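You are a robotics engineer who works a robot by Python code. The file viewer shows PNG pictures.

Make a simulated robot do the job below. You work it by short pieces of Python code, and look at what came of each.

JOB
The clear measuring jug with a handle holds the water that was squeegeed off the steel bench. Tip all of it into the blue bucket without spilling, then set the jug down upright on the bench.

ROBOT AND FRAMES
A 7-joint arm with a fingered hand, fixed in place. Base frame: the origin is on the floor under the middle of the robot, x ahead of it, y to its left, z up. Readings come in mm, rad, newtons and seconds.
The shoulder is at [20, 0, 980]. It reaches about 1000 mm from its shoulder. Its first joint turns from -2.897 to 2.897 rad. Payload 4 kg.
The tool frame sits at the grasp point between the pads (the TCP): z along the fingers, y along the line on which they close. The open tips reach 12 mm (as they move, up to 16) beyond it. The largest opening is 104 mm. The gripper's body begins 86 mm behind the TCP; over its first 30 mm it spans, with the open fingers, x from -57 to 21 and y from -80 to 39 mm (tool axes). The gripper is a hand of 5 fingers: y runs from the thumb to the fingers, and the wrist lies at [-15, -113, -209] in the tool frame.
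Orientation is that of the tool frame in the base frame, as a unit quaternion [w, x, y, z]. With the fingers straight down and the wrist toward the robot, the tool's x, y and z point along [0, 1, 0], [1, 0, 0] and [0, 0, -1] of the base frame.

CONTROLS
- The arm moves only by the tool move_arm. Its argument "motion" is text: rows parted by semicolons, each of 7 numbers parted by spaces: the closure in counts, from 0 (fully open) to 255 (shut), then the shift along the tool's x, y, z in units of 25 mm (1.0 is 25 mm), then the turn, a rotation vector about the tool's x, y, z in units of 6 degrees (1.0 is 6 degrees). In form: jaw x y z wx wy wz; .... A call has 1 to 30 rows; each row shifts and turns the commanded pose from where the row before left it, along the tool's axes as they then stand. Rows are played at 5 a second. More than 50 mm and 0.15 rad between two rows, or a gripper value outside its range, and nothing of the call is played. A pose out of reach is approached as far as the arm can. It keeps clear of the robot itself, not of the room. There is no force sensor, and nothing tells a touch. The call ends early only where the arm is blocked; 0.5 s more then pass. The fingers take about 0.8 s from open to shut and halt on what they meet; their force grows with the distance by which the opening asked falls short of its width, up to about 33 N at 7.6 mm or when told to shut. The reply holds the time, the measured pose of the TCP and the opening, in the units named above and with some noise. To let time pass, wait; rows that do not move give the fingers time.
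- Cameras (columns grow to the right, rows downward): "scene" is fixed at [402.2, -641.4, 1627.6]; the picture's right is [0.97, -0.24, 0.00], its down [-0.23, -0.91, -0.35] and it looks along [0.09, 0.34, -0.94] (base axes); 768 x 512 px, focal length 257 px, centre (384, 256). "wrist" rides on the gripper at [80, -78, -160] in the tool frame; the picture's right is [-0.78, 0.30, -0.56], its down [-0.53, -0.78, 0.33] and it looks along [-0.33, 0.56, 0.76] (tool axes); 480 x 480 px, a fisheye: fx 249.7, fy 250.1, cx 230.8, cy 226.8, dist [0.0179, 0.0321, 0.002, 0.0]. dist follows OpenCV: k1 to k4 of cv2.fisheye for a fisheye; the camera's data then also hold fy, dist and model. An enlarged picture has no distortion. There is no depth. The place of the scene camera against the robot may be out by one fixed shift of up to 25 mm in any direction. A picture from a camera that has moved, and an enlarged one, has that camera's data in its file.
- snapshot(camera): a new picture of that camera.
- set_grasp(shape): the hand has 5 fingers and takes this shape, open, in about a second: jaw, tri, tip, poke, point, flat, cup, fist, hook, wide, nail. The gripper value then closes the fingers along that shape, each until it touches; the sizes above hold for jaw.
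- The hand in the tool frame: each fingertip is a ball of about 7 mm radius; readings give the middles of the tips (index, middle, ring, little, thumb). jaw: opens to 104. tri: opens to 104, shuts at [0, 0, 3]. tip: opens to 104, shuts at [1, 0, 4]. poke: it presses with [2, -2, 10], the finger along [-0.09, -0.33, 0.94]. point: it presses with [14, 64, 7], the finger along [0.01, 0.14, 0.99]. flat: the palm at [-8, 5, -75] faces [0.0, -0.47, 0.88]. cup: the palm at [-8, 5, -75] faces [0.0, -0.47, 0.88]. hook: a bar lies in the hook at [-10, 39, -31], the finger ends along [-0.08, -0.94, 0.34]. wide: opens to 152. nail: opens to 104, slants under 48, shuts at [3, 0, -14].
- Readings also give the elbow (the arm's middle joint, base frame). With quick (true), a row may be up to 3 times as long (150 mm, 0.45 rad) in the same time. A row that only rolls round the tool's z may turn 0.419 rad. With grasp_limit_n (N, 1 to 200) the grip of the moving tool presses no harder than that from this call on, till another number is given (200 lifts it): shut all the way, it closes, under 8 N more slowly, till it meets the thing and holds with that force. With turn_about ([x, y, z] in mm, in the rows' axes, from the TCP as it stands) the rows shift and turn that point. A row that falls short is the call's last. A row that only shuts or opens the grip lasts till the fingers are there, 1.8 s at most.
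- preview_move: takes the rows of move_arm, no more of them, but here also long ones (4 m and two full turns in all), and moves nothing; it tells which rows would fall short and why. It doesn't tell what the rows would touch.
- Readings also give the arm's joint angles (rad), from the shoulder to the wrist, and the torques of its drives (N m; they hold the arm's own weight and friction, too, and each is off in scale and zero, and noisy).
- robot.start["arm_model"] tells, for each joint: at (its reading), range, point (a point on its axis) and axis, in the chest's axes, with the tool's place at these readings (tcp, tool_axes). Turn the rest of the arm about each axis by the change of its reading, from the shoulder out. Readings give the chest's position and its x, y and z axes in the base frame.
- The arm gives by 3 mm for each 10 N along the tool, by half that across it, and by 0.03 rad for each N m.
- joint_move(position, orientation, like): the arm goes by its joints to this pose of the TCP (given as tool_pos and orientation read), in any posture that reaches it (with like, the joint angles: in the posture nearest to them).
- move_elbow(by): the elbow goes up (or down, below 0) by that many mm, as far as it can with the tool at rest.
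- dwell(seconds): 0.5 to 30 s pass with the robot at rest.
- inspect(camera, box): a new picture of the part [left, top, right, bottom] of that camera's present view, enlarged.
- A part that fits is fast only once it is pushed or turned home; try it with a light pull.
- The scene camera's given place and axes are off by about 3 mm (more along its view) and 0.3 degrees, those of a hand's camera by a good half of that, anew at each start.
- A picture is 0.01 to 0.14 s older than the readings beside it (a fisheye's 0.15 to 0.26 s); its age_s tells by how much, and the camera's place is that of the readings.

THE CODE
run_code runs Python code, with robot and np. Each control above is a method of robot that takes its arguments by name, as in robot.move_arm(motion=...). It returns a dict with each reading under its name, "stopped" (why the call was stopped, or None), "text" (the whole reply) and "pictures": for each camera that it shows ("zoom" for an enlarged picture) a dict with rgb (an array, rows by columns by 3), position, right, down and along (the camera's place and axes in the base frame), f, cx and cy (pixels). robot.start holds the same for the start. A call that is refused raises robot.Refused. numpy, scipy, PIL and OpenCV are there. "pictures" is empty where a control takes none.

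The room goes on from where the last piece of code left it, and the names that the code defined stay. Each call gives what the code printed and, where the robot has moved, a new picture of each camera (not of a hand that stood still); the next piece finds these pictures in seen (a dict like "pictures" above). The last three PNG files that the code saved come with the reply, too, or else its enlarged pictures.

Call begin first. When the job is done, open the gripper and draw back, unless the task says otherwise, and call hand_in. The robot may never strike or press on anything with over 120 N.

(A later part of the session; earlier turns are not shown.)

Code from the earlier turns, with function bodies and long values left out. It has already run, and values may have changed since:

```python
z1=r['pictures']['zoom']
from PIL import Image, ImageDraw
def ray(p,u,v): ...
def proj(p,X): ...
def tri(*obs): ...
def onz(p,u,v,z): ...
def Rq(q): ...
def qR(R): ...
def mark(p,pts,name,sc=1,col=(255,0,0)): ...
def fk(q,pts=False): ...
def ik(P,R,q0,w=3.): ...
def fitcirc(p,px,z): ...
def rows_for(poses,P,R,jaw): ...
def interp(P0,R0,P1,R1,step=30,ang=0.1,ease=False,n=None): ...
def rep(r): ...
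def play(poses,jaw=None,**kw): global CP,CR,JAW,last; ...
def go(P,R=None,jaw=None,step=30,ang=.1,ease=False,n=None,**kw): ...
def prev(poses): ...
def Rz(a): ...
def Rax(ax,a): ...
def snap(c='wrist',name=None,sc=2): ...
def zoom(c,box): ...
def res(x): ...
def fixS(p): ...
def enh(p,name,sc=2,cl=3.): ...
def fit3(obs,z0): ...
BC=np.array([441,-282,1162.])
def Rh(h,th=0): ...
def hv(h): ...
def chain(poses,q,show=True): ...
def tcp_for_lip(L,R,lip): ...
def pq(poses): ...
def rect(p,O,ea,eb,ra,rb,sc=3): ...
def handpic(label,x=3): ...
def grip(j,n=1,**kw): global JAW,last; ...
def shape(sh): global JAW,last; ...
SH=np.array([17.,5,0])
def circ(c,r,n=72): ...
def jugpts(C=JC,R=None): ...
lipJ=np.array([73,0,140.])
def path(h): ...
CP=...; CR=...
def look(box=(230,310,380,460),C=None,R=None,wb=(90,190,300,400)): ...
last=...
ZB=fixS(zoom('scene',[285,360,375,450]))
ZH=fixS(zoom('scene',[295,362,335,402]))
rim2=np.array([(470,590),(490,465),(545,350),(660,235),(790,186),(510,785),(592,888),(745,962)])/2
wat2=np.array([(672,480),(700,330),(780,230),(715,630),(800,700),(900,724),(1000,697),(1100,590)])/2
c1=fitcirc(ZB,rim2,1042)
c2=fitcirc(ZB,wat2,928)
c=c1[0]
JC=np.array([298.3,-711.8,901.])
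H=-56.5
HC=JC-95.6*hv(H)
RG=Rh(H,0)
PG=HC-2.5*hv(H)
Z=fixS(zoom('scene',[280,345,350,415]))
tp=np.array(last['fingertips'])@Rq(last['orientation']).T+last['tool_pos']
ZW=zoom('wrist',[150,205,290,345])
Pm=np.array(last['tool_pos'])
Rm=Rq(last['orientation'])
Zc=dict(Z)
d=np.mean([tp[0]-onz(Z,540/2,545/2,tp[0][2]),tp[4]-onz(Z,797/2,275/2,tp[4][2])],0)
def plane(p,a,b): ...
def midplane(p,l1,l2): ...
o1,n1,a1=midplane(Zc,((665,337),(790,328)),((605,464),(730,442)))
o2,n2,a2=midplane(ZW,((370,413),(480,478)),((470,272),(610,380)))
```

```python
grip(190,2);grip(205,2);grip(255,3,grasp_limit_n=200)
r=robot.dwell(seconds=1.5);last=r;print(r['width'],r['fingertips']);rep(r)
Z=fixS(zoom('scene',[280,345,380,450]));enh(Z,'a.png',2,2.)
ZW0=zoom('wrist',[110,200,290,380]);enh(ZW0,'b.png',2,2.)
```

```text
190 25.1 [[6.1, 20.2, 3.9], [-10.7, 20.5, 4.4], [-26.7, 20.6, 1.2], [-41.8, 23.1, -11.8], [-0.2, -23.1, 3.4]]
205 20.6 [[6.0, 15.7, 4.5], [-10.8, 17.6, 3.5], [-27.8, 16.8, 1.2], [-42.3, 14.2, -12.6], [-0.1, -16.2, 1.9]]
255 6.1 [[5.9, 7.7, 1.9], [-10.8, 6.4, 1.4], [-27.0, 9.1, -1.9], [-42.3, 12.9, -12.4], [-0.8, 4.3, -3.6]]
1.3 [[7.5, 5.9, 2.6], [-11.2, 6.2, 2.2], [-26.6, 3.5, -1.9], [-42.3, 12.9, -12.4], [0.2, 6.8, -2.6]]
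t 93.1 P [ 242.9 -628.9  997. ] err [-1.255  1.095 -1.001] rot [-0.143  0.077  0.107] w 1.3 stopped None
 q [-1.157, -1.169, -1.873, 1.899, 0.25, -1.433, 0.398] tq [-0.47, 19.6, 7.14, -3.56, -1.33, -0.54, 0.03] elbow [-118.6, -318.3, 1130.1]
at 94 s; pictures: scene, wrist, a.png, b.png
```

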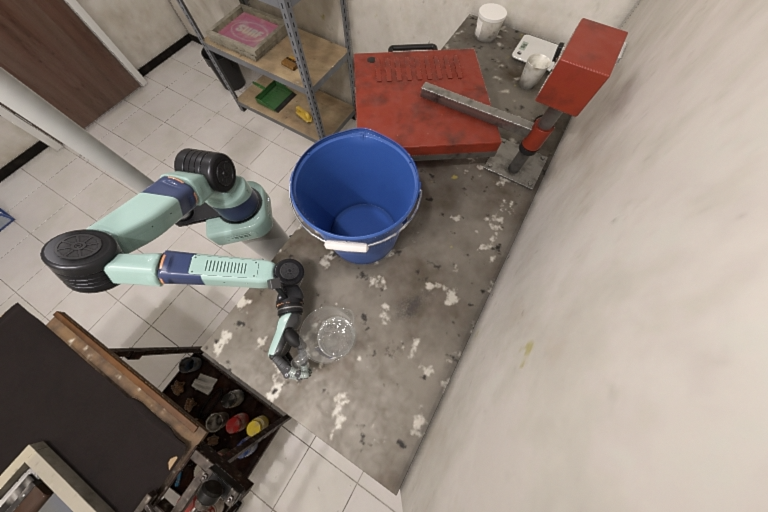

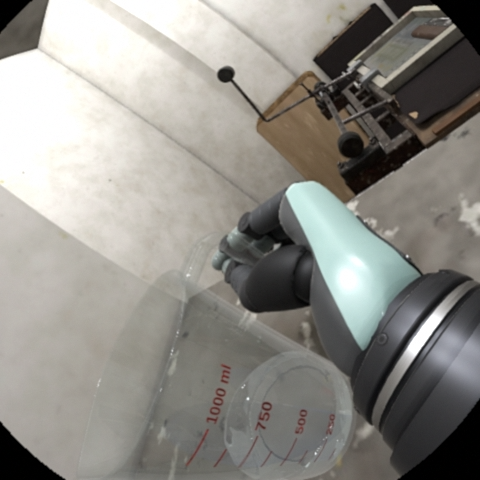

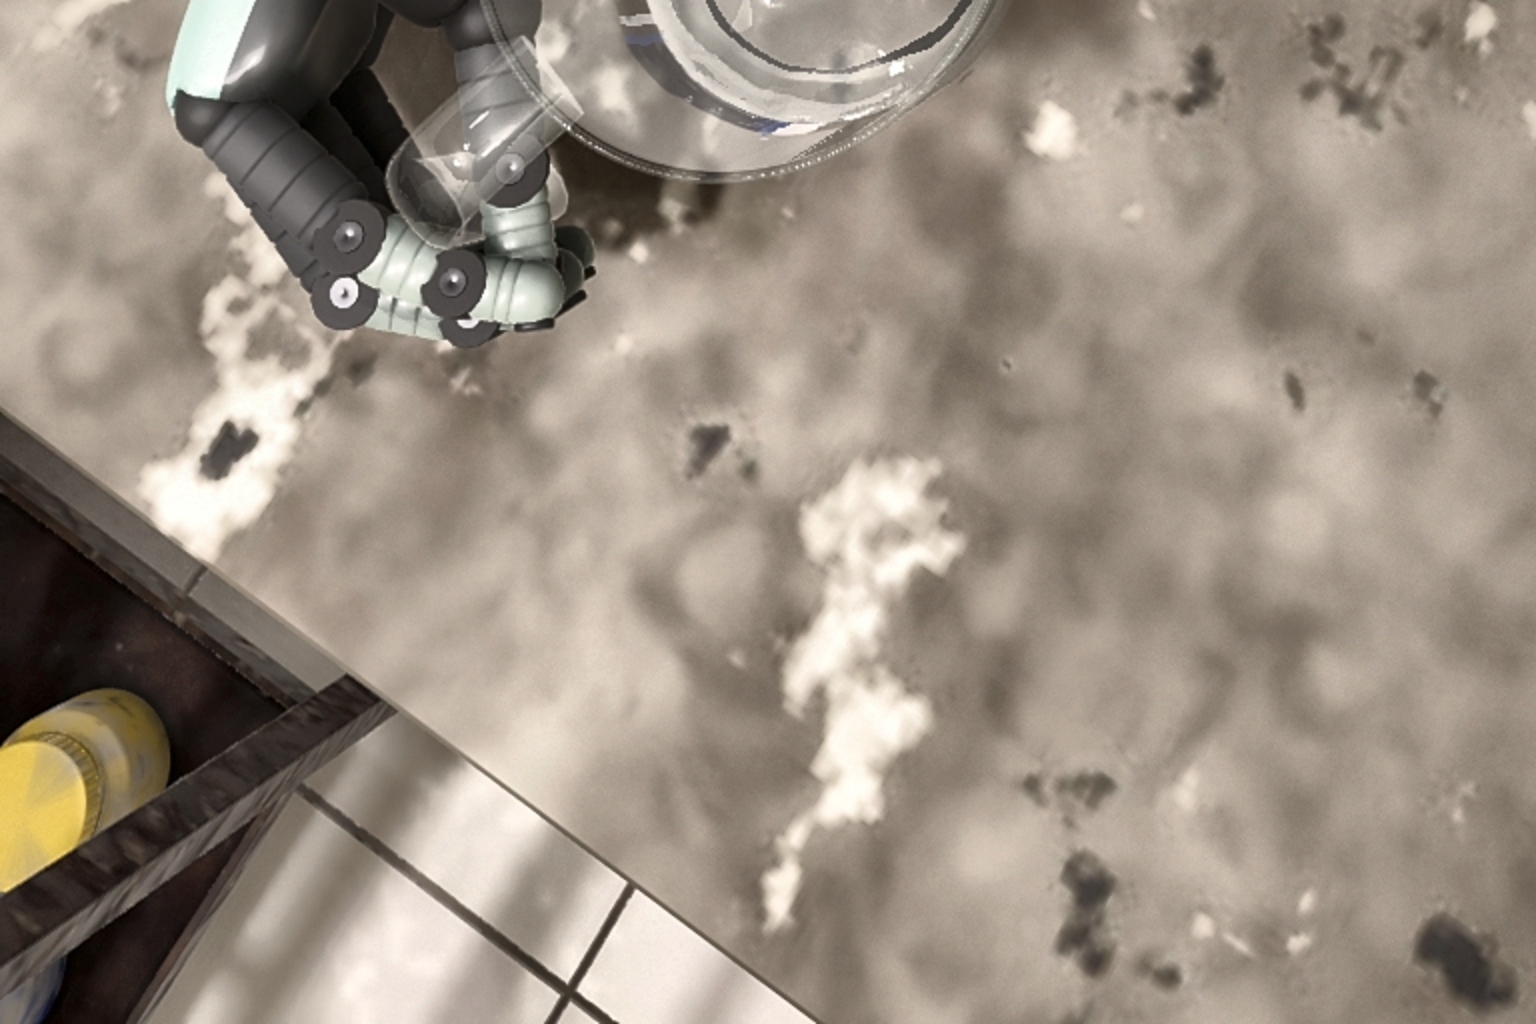

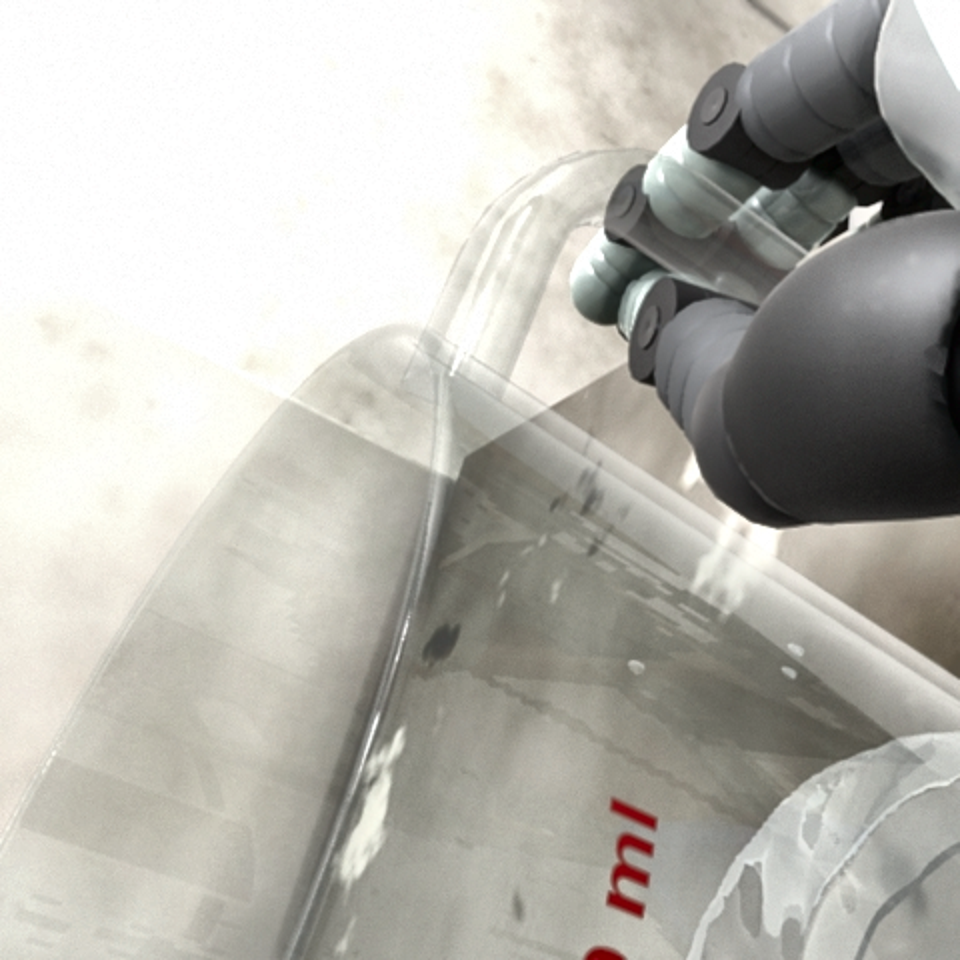

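```python
r=robot.dwell(seconds=4);last=r;print(r['width'],r['fingertips']);rep(r)
Z=fixS(zoom('scene',[260,295,370,395]));enh(Z,'a.png',2,2.)
Zb=fixS(zoom('scene',[270,270,470,440]));enh(Zb,'b.png',2,1.)
W=snap('wrist','c.png')
```

```text
0.4 [[6.6, 6.8, 3.3], [-9.9, 4.5, 3.3], [-26.6, 3.5, -1.9], [-41.5, 11.4, -12.6], [0.7, 6.0, -1.8]]
t 100.4 P [ 242.8 -628.9  996.9] err [-1.355  1.095 -1.101] rot [-0.143  0.077  0.107] w 0.4 stopped None
 q [-1.157, -1.169, -1.871, 1.899, 0.25, -1.433, 0.398] tq [-0.96, 19.95, 7.43, -3.13, -1.48, -0.39, 0.02] elbow [-119.8, -319.3, 1128.1]
at 100 s; pictures: scene, wrist, a.png, b.png, c.png
```

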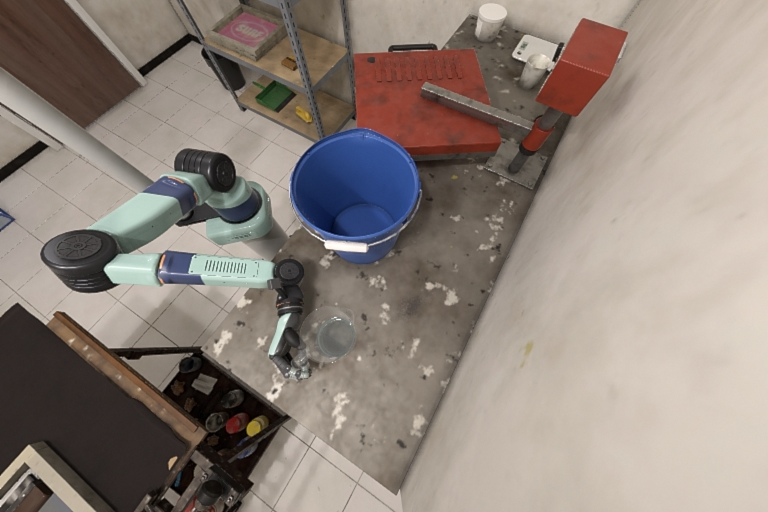

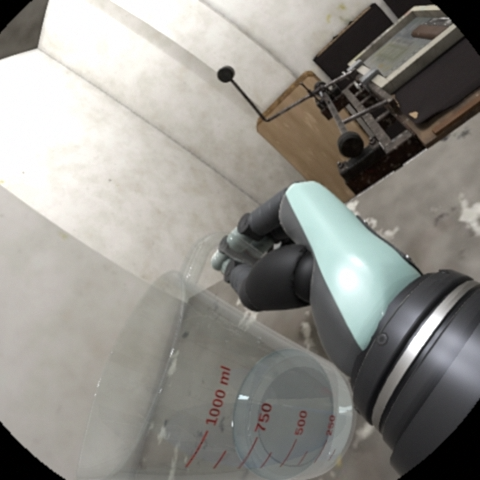

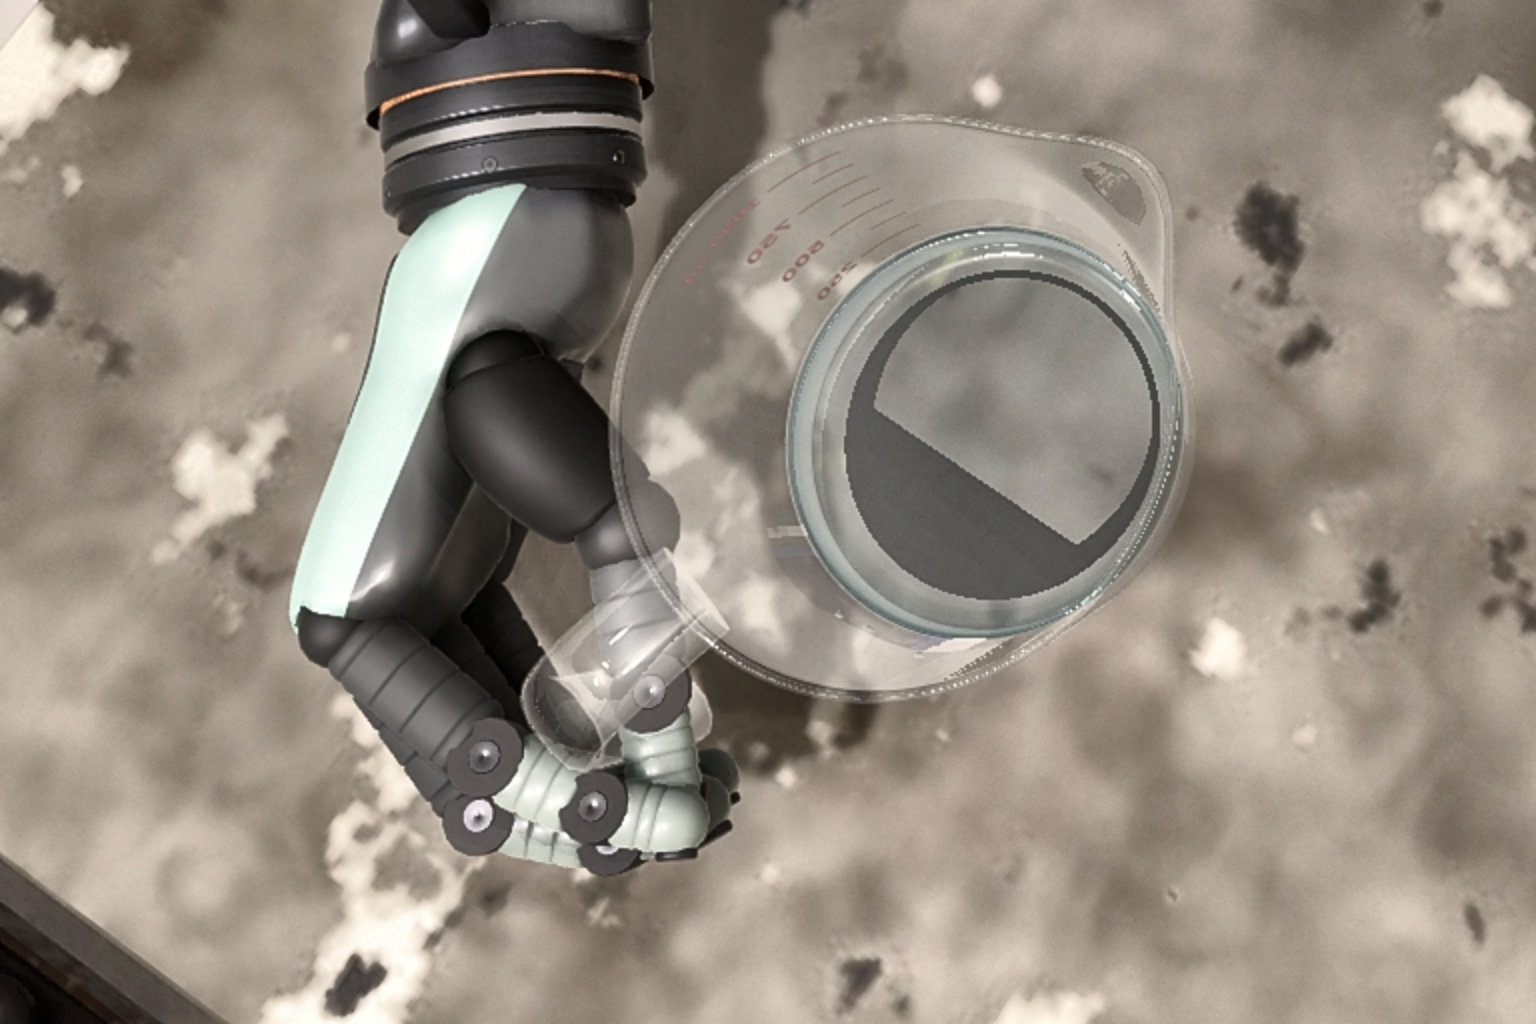

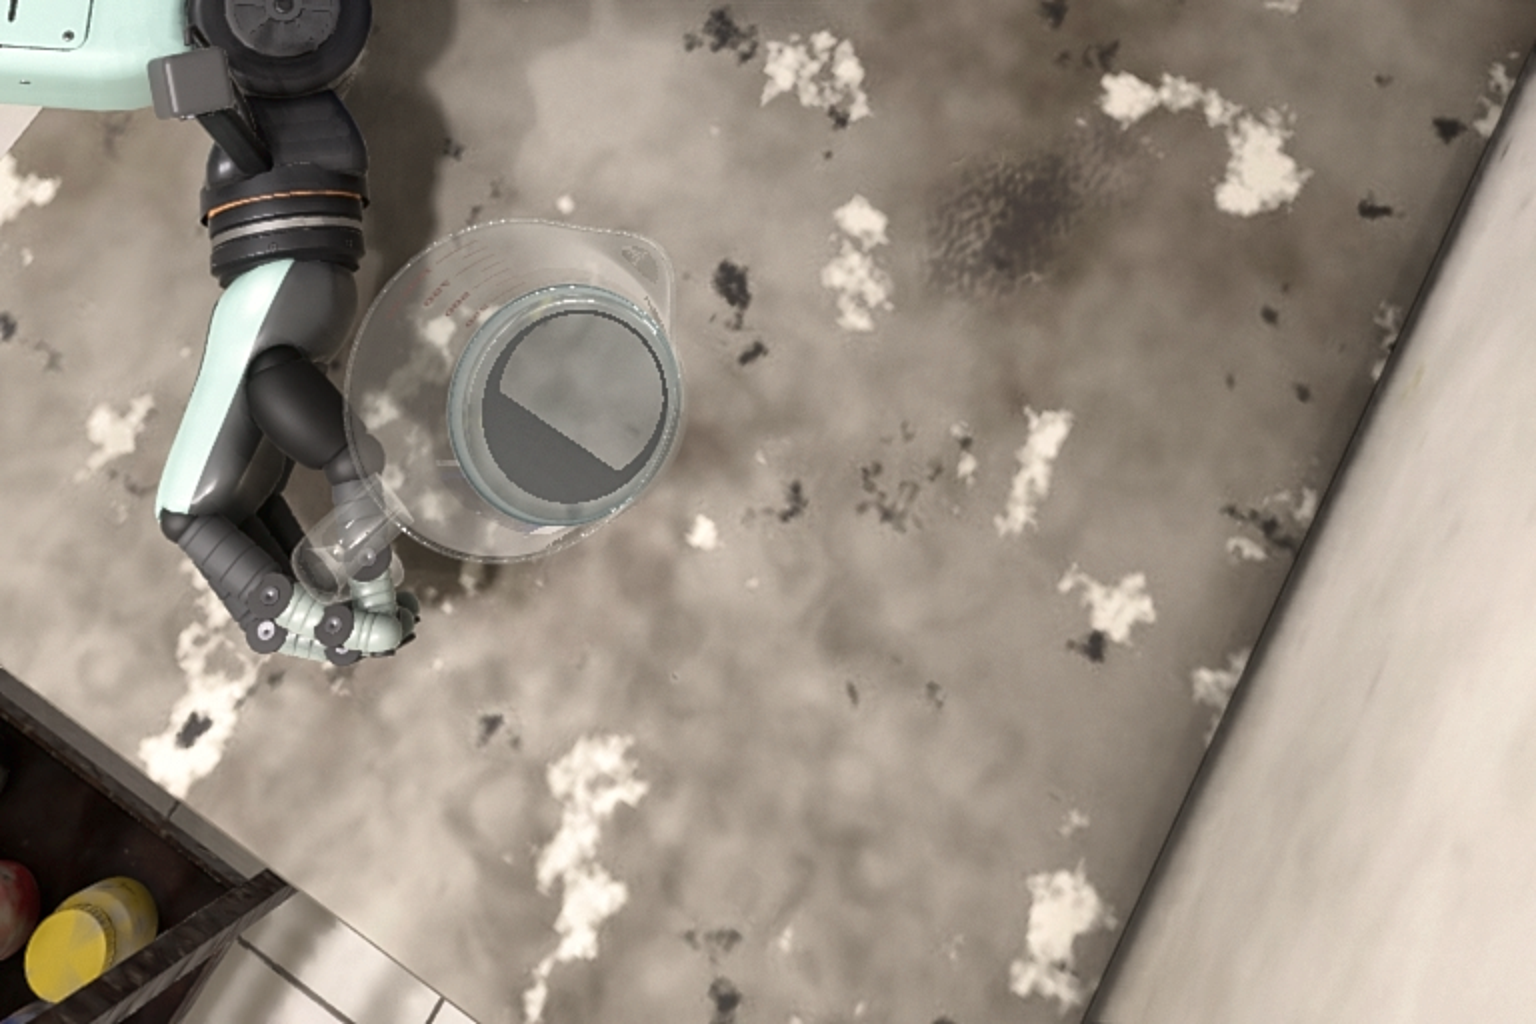

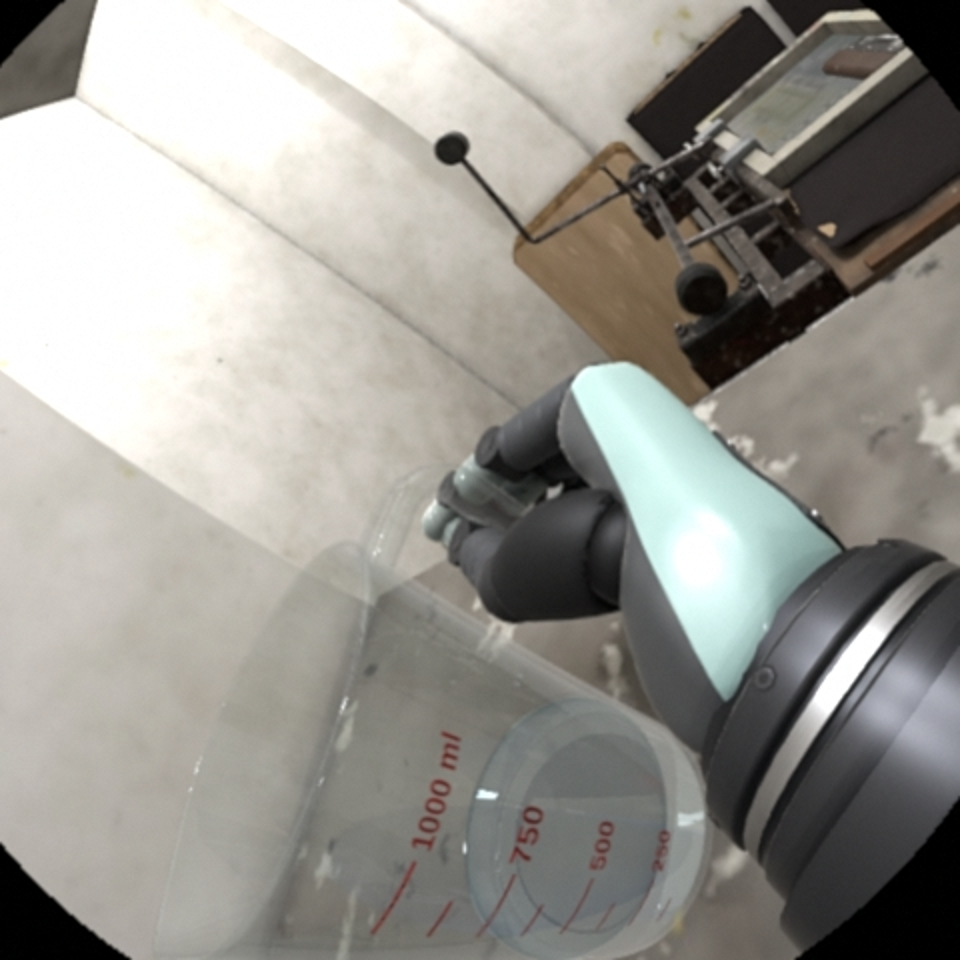

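```python
SH=SH+np.array([0,2.,0]);Z=fixS(Z)
Pm=np.array(last['tool_pos']);Rm=Rq(last['orientation'])
tp=np.array(last['fingertips'])@Rm.T+Pm;print(tp[0]-onz(Z,672/2,818/2,tp[0][2]))
rim2=np.array([(617,420),(650,285),(740,180),(860,122),(640,550),(720,650),(850,697),(980,675)])/2
wat2=np.array([(787,430),(820,320),(900,245),(1000,226),(1110,265),(1180,400),(1140,545),(1000,637),(850,580)])/2
c1=fitcirc(Z,rim2,1042);c2=fitcirc(Z,wat2,928);print(c1,c2)
c=c1[0];print('centre in tool',Rm.T@(np.r_[c[:2],997]-Pm))
for p,u,v,zz in ((Z,570,710,1015),(Z,695,590,1032),(Z,1145,160,1042)):
    X=onz(p,u/2,v/2,zz);print(X,np.degrees(np.arctan2(X[1]-c[1],X[0]-c[0])),np.hypot(*(X[:2]-c[:2])),Rm.T@(X-Pm))
# compare bench before / after
O=np.array([0,0,901.]);ex=np.array([1.,0,0]);ey=np.array([0,1.,0])
a=rect(fixS(z1),O,ex,ey,(230,420),(-780,-600),4);b=rect(fixS(Zb),O,ex,ey,(230,420),(-780,-600),4)
Image.fromarray(np.hstack([a,b])).save('a.png')
```

```text
[-1.485  0.509  0.   ]
(array([ 308.985, -566.024,   59.294]), np.float64(0.4202457561924149)) (array([ 308.362, -564.65 ,   49.923]), np.float64(1.548923850032594))
centre in tool [  0.345 -89.923 -15.733]
[ 225.49  -609.548 1015.   ] -152.46786073664018 94.1575774297287 [ 18.125   3.751 -25.674]
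[ 259.481 -593.297 1032.   ] -151.1485667443908 56.519016493740125 [ 35.211 -33.511 -20.372]
[ 370.769 -530.065 1042.   ] 30.200292503988802 71.48683896726736 [  45.517 -161.171  -11.425]
at 100 s; pictures: a.png
```

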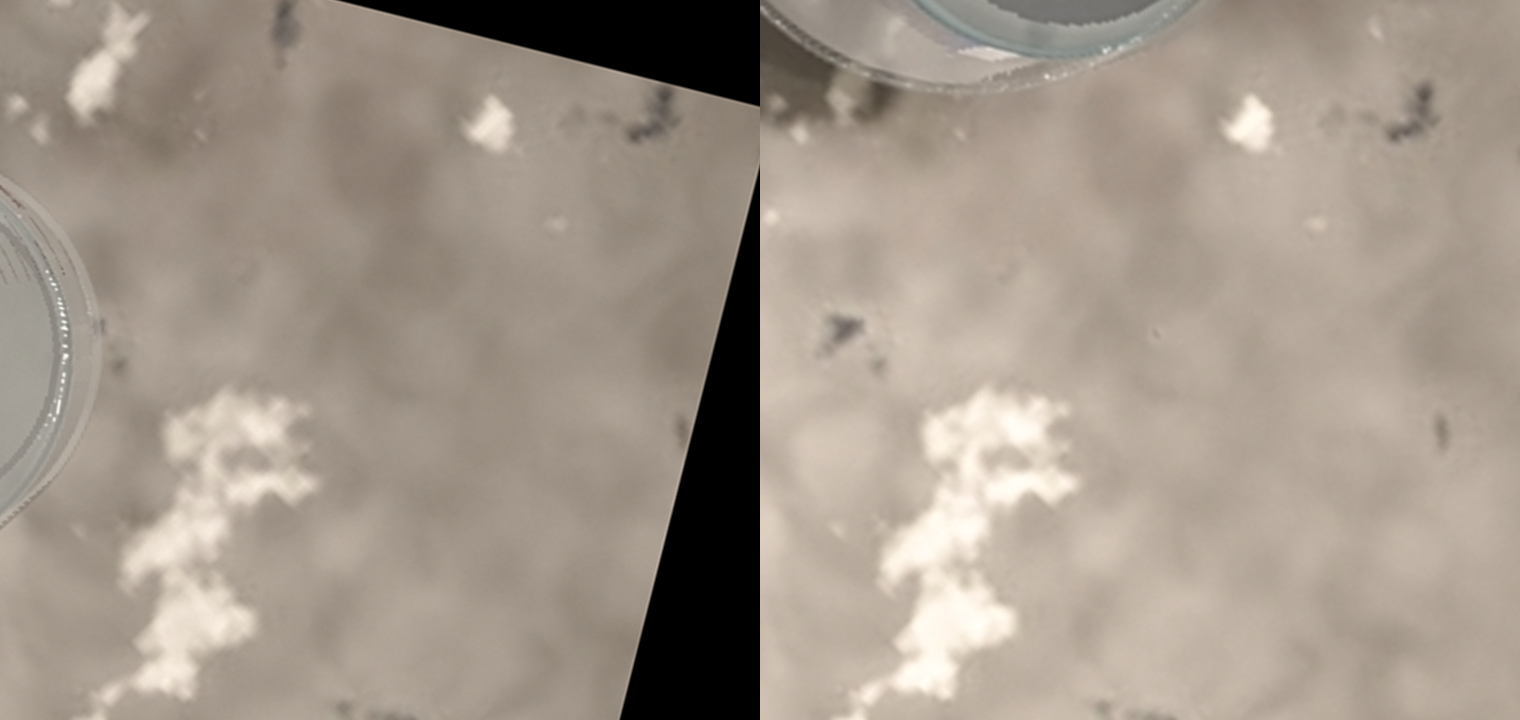

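```python
SH=SH+np.array([-1.2,1.,0])
for j in (240,225,210):
    go(CP+CR[:,1]*1.7,CR,jaw=j,n=2)
grip(190,2);robot.dwell(seconds=1)
JC=np.array([307.5,-565,901.]);H=29
HC=JC-96*hv(H)
RG=Rh(H-90,0);PG=HC-1.5*RG[:,2];PG[2]=998
print(CR.T@(PG-CP))
Z=fixS(zoom('scene',[260,295,370,395]));mark(Z,jugpts(JC),'a.png',2)
def Rp(hs,th):  # spout heading hs, tilt th
    return Rax(np.cross([0,0,1],hv(hs)),th)@Rh(hs-90,0)
lipT=RG.T@(JC+Rz(H)@lipJ-PG);print(lipT)
def path2(h):
    poses=[(PG,RG),(PG+[0,0,290],RG)]
    for th,dz,dr in ((0,168,-30),(30,130,-20),(60,70,-10),(90,30,0),(110,15,0),(125,15,0)):
        R=Rp(h,th);poses.append((tcp_for_lip(BC+dr*hv(h)+[0,0,dz],R,lipT),R))
    return poses
for h in (40,55,70,85,100):
    print(h,pq(path2(h)))
    if h in(55,85): chain(path2(h),np.array(last['joint angles']))
```

```text
t 101.8 P [ 243.4 -631.4  997.7] err [ 0.663 -0.467 -0.301] rot [-0.143  0.077  0.107] w 5.3 stopped None
 q [-1.154, -1.169, -1.873, 1.899, 0.248, -1.429, 0.398] tq [-0.89, 20.01, 7.33, -3.14, -1.44, -0.32, -0.02] elbow [-122.0, -320.1, 1131.9]
t 103.0 P [ 240.9 -633.6  997.8] err [-0.42  -1.729 -0.201] rot [-0.143  0.077  0.107] w 12.9 stopped None
 q [-1.15, -1.169, -1.873, 1.897, 0.248, -1.424, 0.398] tq [-1.11, 19.87, 7.29, -3.56, -1.25, -0.64, -0.01] elbow [-121.6, -317.9, 1131.1]
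t 104.2 P [ 239.9 -635.   997.6] err [-0.002 -2.19  -0.401] rot [-0.143  0.077  0.107] w 18.3 stopped None
 q [-1.148, -1.169, -1.873, 1.894, 0.246, -1.419, 0.398] tq [-0.36, 19.4, 7.07, -3.54, -1.38, -0.47, -0.05] elbow [-121.6, -317.9, 1131.1]
190 25.0 [[5.7, 20.1, 3.4], [-11.5, 19.8, 4.1], [-27.3, 21.7, 0.1], [-43.4, 23.0, -12.3], [-0.3, -20.5, 2.7]]
[ -0.001   1.791 -28.263]
[  43.  -169.     1.5]
40 every row is in reach
55 every row is in reach
[ 223. -610.  998.] [-1.143 -1.156 -1.86   1.962  0.293 -1.552  0.406] 0.0 el [-124. -317. 1133.] wr [ 221. -372.  983.]
[ 223. -610. 1288.] [-0.992 -0.814 -1.373  1.655  0.794 -1.331 -0.087] 0.0 el [-131. -231. 1241.] wr [ 221. -372. 1273.]
[ 326. -444. 1287.] [-0.892 -0.846 -1.025  1.963  0.909 -1.233 -0.112] 0.0 el [-158. -221. 1232.] wr [ 219. -231. 1272.]
[ 332. -435. 1339.] [-0.797 -0.763 -1.056  1.962  0.596 -1.063 -0.303] 0.0 el [-163. -188. 1255.] wr [ 213. -241. 1270.]
[ 364. -389. 1357.] [-0.753 -0.683 -1.089  2.006  0.231 -0.966 -0.409] 0.0 el [-155. -164. 1275.] wr [ 218. -233. 1251.]
[ 415. -316. 1361.] [-0.719 -0.569 -1.067  2.028 -0.065 -0.875 -0.546] 0.0 el [-134. -135. 1300.] wr [ 235. -209. 1248.]
[ 450. -267. 1351.] [-0.693 -0.495 -1.03   2.031 -0.243 -0.788 -0.648] 0.0 el [-119. -115. 1314.] wr [ 248. -190. 1249.]
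[ 475. -231. 1340.] [-0.67  -0.442 -0.983  2.019 -0.361 -0.695 -0.731] 0.0 el [-107. -101. 1323.] wr [ 259. -174. 1256.]
70 every row is in reach
85 every row is in reach
[ 223. -610.  998.] [-1.143 -1.156 -1.86   1.962  0.293 -1.552  0.406] 0.0 el [-124. -317. 1133.] wr [ 221. -372.  983.]
[ 223. -610. 1288.] [-0.992 -0.814 -1.373  1.655  0.794 -1.331 -0.087] 0.0 el [-131. -231. 1241.] wr [ 221. -372. 1273.]
[ 422. -480. 1287.] [-1.049 -1.    -1.197  1.711  1.001 -0.581 -0.429] 0.0 el [-139. -277. 1185.] wr [ 224. -349. 1272.]
[ 423. -469. 1339.] [-1.098 -1.1   -1.15   1.689  0.483 -0.478 -0.525] 0.0 el [-134. -301. 1153.] wr [ 223. -360. 1270.]
[ 428. -413. 1357.] [-1.165 -1.262 -1.055  1.747 -0.005 -0.37  -0.695] 0.0 el [-123. -333. 1096.] wr [ 223. -351. 1251.]
[ 436. -325. 1361.] [-1.232 -1.359 -0.957  1.821 -0.364 -0.196 -0.897] 0.0 el [-103. -350. 1060.] wr [ 226. -321. 1248.]
[ 441. -265. 1351.] [-1.284 -1.403 -0.896  1.865 -0.55  -0.036 -1.048] 0.0 el [ -86. -359. 1044.] wr [ 228. -299. 1249.]
[ 445. -220. 1340.] [-1.321 -1.409 -0.855  1.891 -0.652  0.094 -1.166] 0.0 el [ -73. -363. 1041.] wr [ 230. -279. 1256.]
100 every row is in reach
at 106 s; pictures: scene, wrist, a.png
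```

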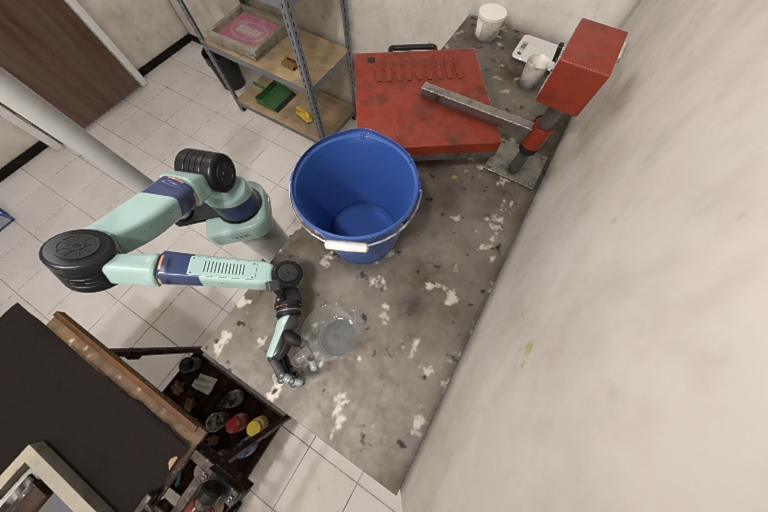

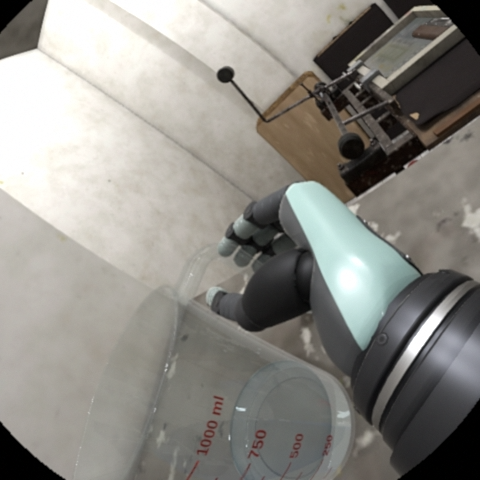

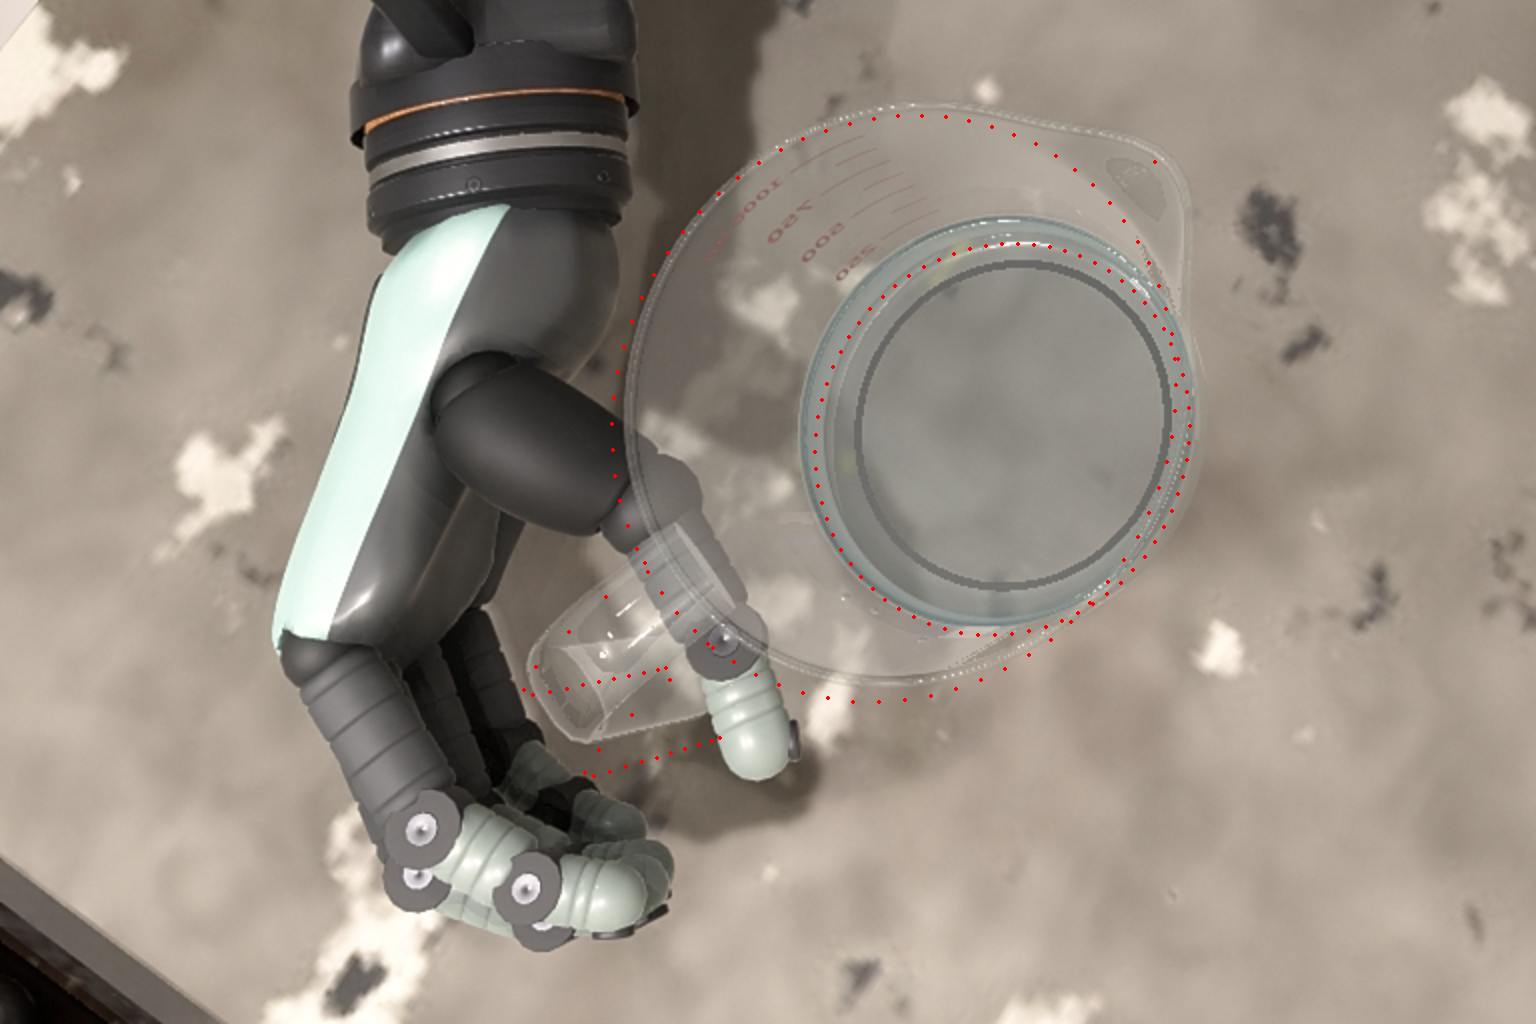

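```python
rim2=np.array([(631,400),(665,270),(755,168),(880,108),(655,530),(740,637),(870,683),(1000,660)])/2
c=fitcirc(Z,rim2,1042)[0];print(c)
for p,u,v,zz in ((Z,572,688,1015),(Z,705,568,1032),(Z,1168,157,1042)):
    X=onz(p,u/2,v/2,zz);print(X,np.degrees(np.arctan2(X[1]-c[1],X[0]-c[0])),np.hypot(*(X[:2]-c[:2])))
JC=np.array([c[0],c[1],901.]);H=26.5
HC=JC-96*hv(H)
RG=Rh(-62,0);PG=HC-1*RG[:,2];PG[2]=998
print(PG,CR.T@(PG-CP))
go(PG,RG,ease=True,step=4,ang=.02);robot.dwell(seconds=1)
Z=fixS(zoom('scene',[270,320,340,390]));tp=np.array(last['fingertips'])@Rq(last['orientation']).T+last['tool_pos']
enh(Z,'a.png',2,2.);print(tp,HC,proj(Z,tp)*2)
ZW=zoom('wrist',[160,215,280,335]);enh(ZW,'b.png',2,2.)
```

```text
[ 311.495 -563.041   59.393]
[ 225.26  -604.295 1015.   ] -154.4343411978729 95.59423515058866
[ 260.963 -588.467 1032.   ] -153.2904575812095 56.567502853758015
[ 374.606 -529.66  1042.   ] 27.875645185625544 71.39559882861246
[ 225.112 -604.993  998.   ] [ -0.001  -3.02  -31.359]
t 108.9 P [ 224.5 -604.2  997.7] err [-0.611  0.795 -0.301] rot [-0.028  0.111  0.128] w 25.0 stopped None
 q [-1.159, -1.157, -1.857, 1.967, 0.305, -1.588, 0.403] tq [-0.44, 19.56, 7.12, -2.97, -1.27, -0.65, 0.01] elbow [-118.4, -319.0, 1132.7]
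[[ 208.388 -616.672 1003.437]
 [ 208.949 -617.156  986.236]
 [ 205.357 -614.532  970.442]
 [ 198.333 -604.217  954.351]
 [ 243.851 -596.917  997.359]] [ 225.581 -605.876  901.   ] [[558.058 729.507]
 [599.429 725.091]
 [607.425 707.806]
 [588.969 647.617]
 [783.677 532.395]]
at 110 s; pictures: scene, wrist, a.png, b.png
```

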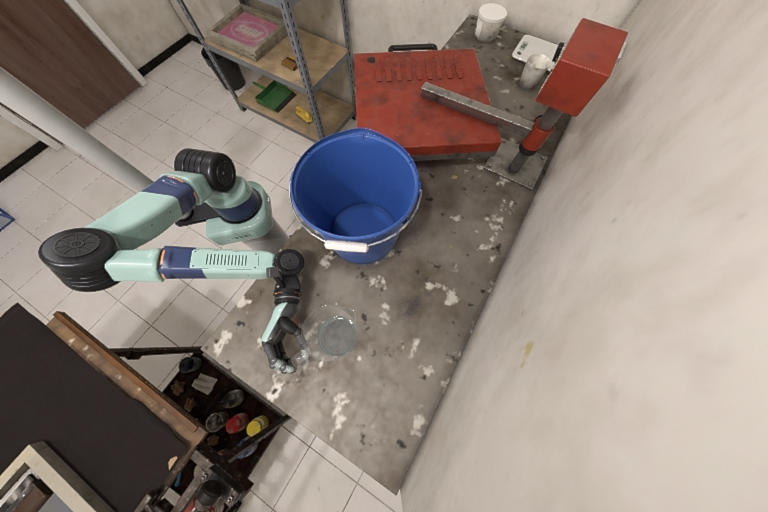

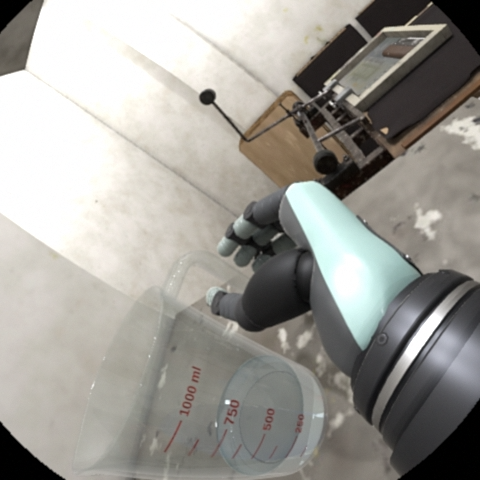

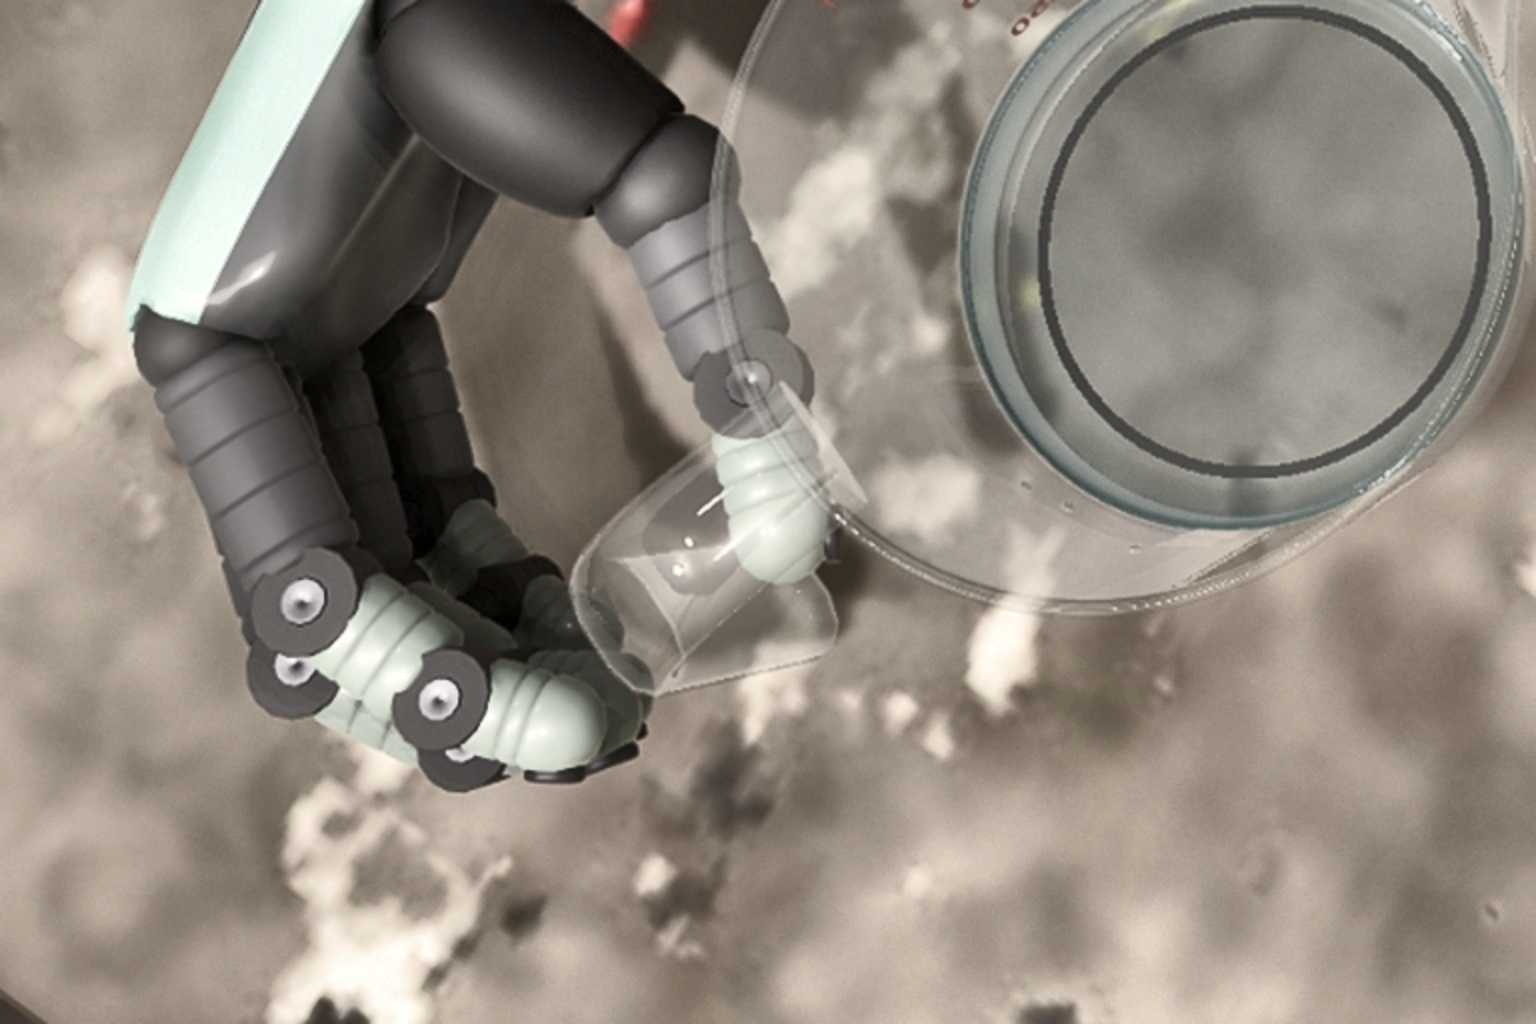

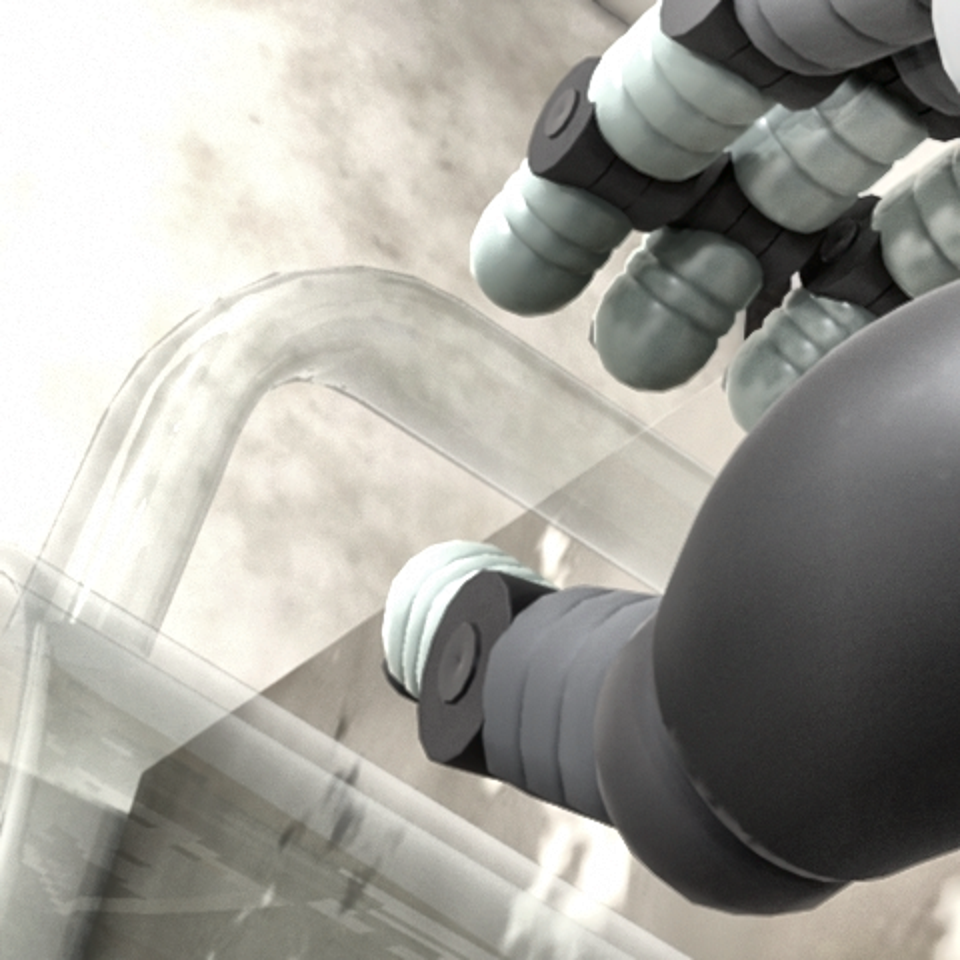

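```python
Pm=np.array(last['tool_pos']);Rm=Rq(last['orientation'])
Zc=dict(Z);d=np.mean([tp[0]-onz(Z,555/2,721/2,tp[0][2]),tp[4]-onz(Z,778/2,535/2,tp[4][2])],0);print('shift',d);Zc['position']=Z['position']+d
o1,n1,a1=midplane(Zc,((620,557),(735,545)),((680,690),(810,660)))
o2,n2,a2=midplane(ZW,((460,295),(700,460)),((350,395),(650,585)))
for zz in (1005,997,985,970,955):
    X=np.linalg.solve(np.array([n1,n2,[0,0,1]]),[n1@o1,n2@o2,zz]);print(X,Rm.T@(X-Pm))
```

```text
shift [ 0.578 -0.569  0.   ]
[ 225.173 -606.065 1005.   ] [7.3   0.3   1.959]
[ 225.44  -605.957  997.   ] [-0.699 -0.002  1.993]
[ 225.84  -605.795  985.   ] [-12.698  -0.454   2.044]
[ 226.34  -605.592  970.   ] [-27.697  -1.02    2.108]
[ 226.84  -605.389  955.   ] [-42.696  -1.586   2.172]
at 110 s; pictures: none, as the robot has not moved
```

```python
grip(212,2,grasp_limit_n=8);grip(226,2,grasp_limit_n=8);grip(255,3,grasp_limit_n=8)
r=robot.dwell(seconds=1);last=r;print(r['width'],r['fingertips'])
Z=fixS(zoom('scene',[260,295,370,395]));mark(Z,jugpts(JC),'a.png',2)
ZW=zoom('wrist',[160,215,280,335]);enh(ZW,'b.png',2,2.)
```

```text
212 19.1 [[5.5, 14.9, 4.1], [-10.3, 16.8, 3.5], [-28.0, 16.3, -0.3], [-42.1, 19.5, -11.6], [-0.3, -16.9, 3.1]]
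226 11.6 [[6.1, 11.2, 3.7], [-11.2, 10.7, 2.6], [-26.6, 9.7, 1.1], [-42.3, 10.2, -12.5], [0.4, -11.1, 2.0]]
255 9.4 [[5.6, 11.2, 4.1], [-10.2, 11.0, 3.9], [-26.3, 10.2, 0.4], [-42.5, 8.4, -12.1], [-0.4, -10.2, 1.5]]
9.3 [[5.6, 11.2, 4.1], [-10.2, 11.0, 3.9], [-26.3, 10.2, 0.4], [-42.5, 8.4, -12.1], [0.3, -9.9, 2.2]]
at 115 s; pictures: scene, wrist, a.png, b.png
```

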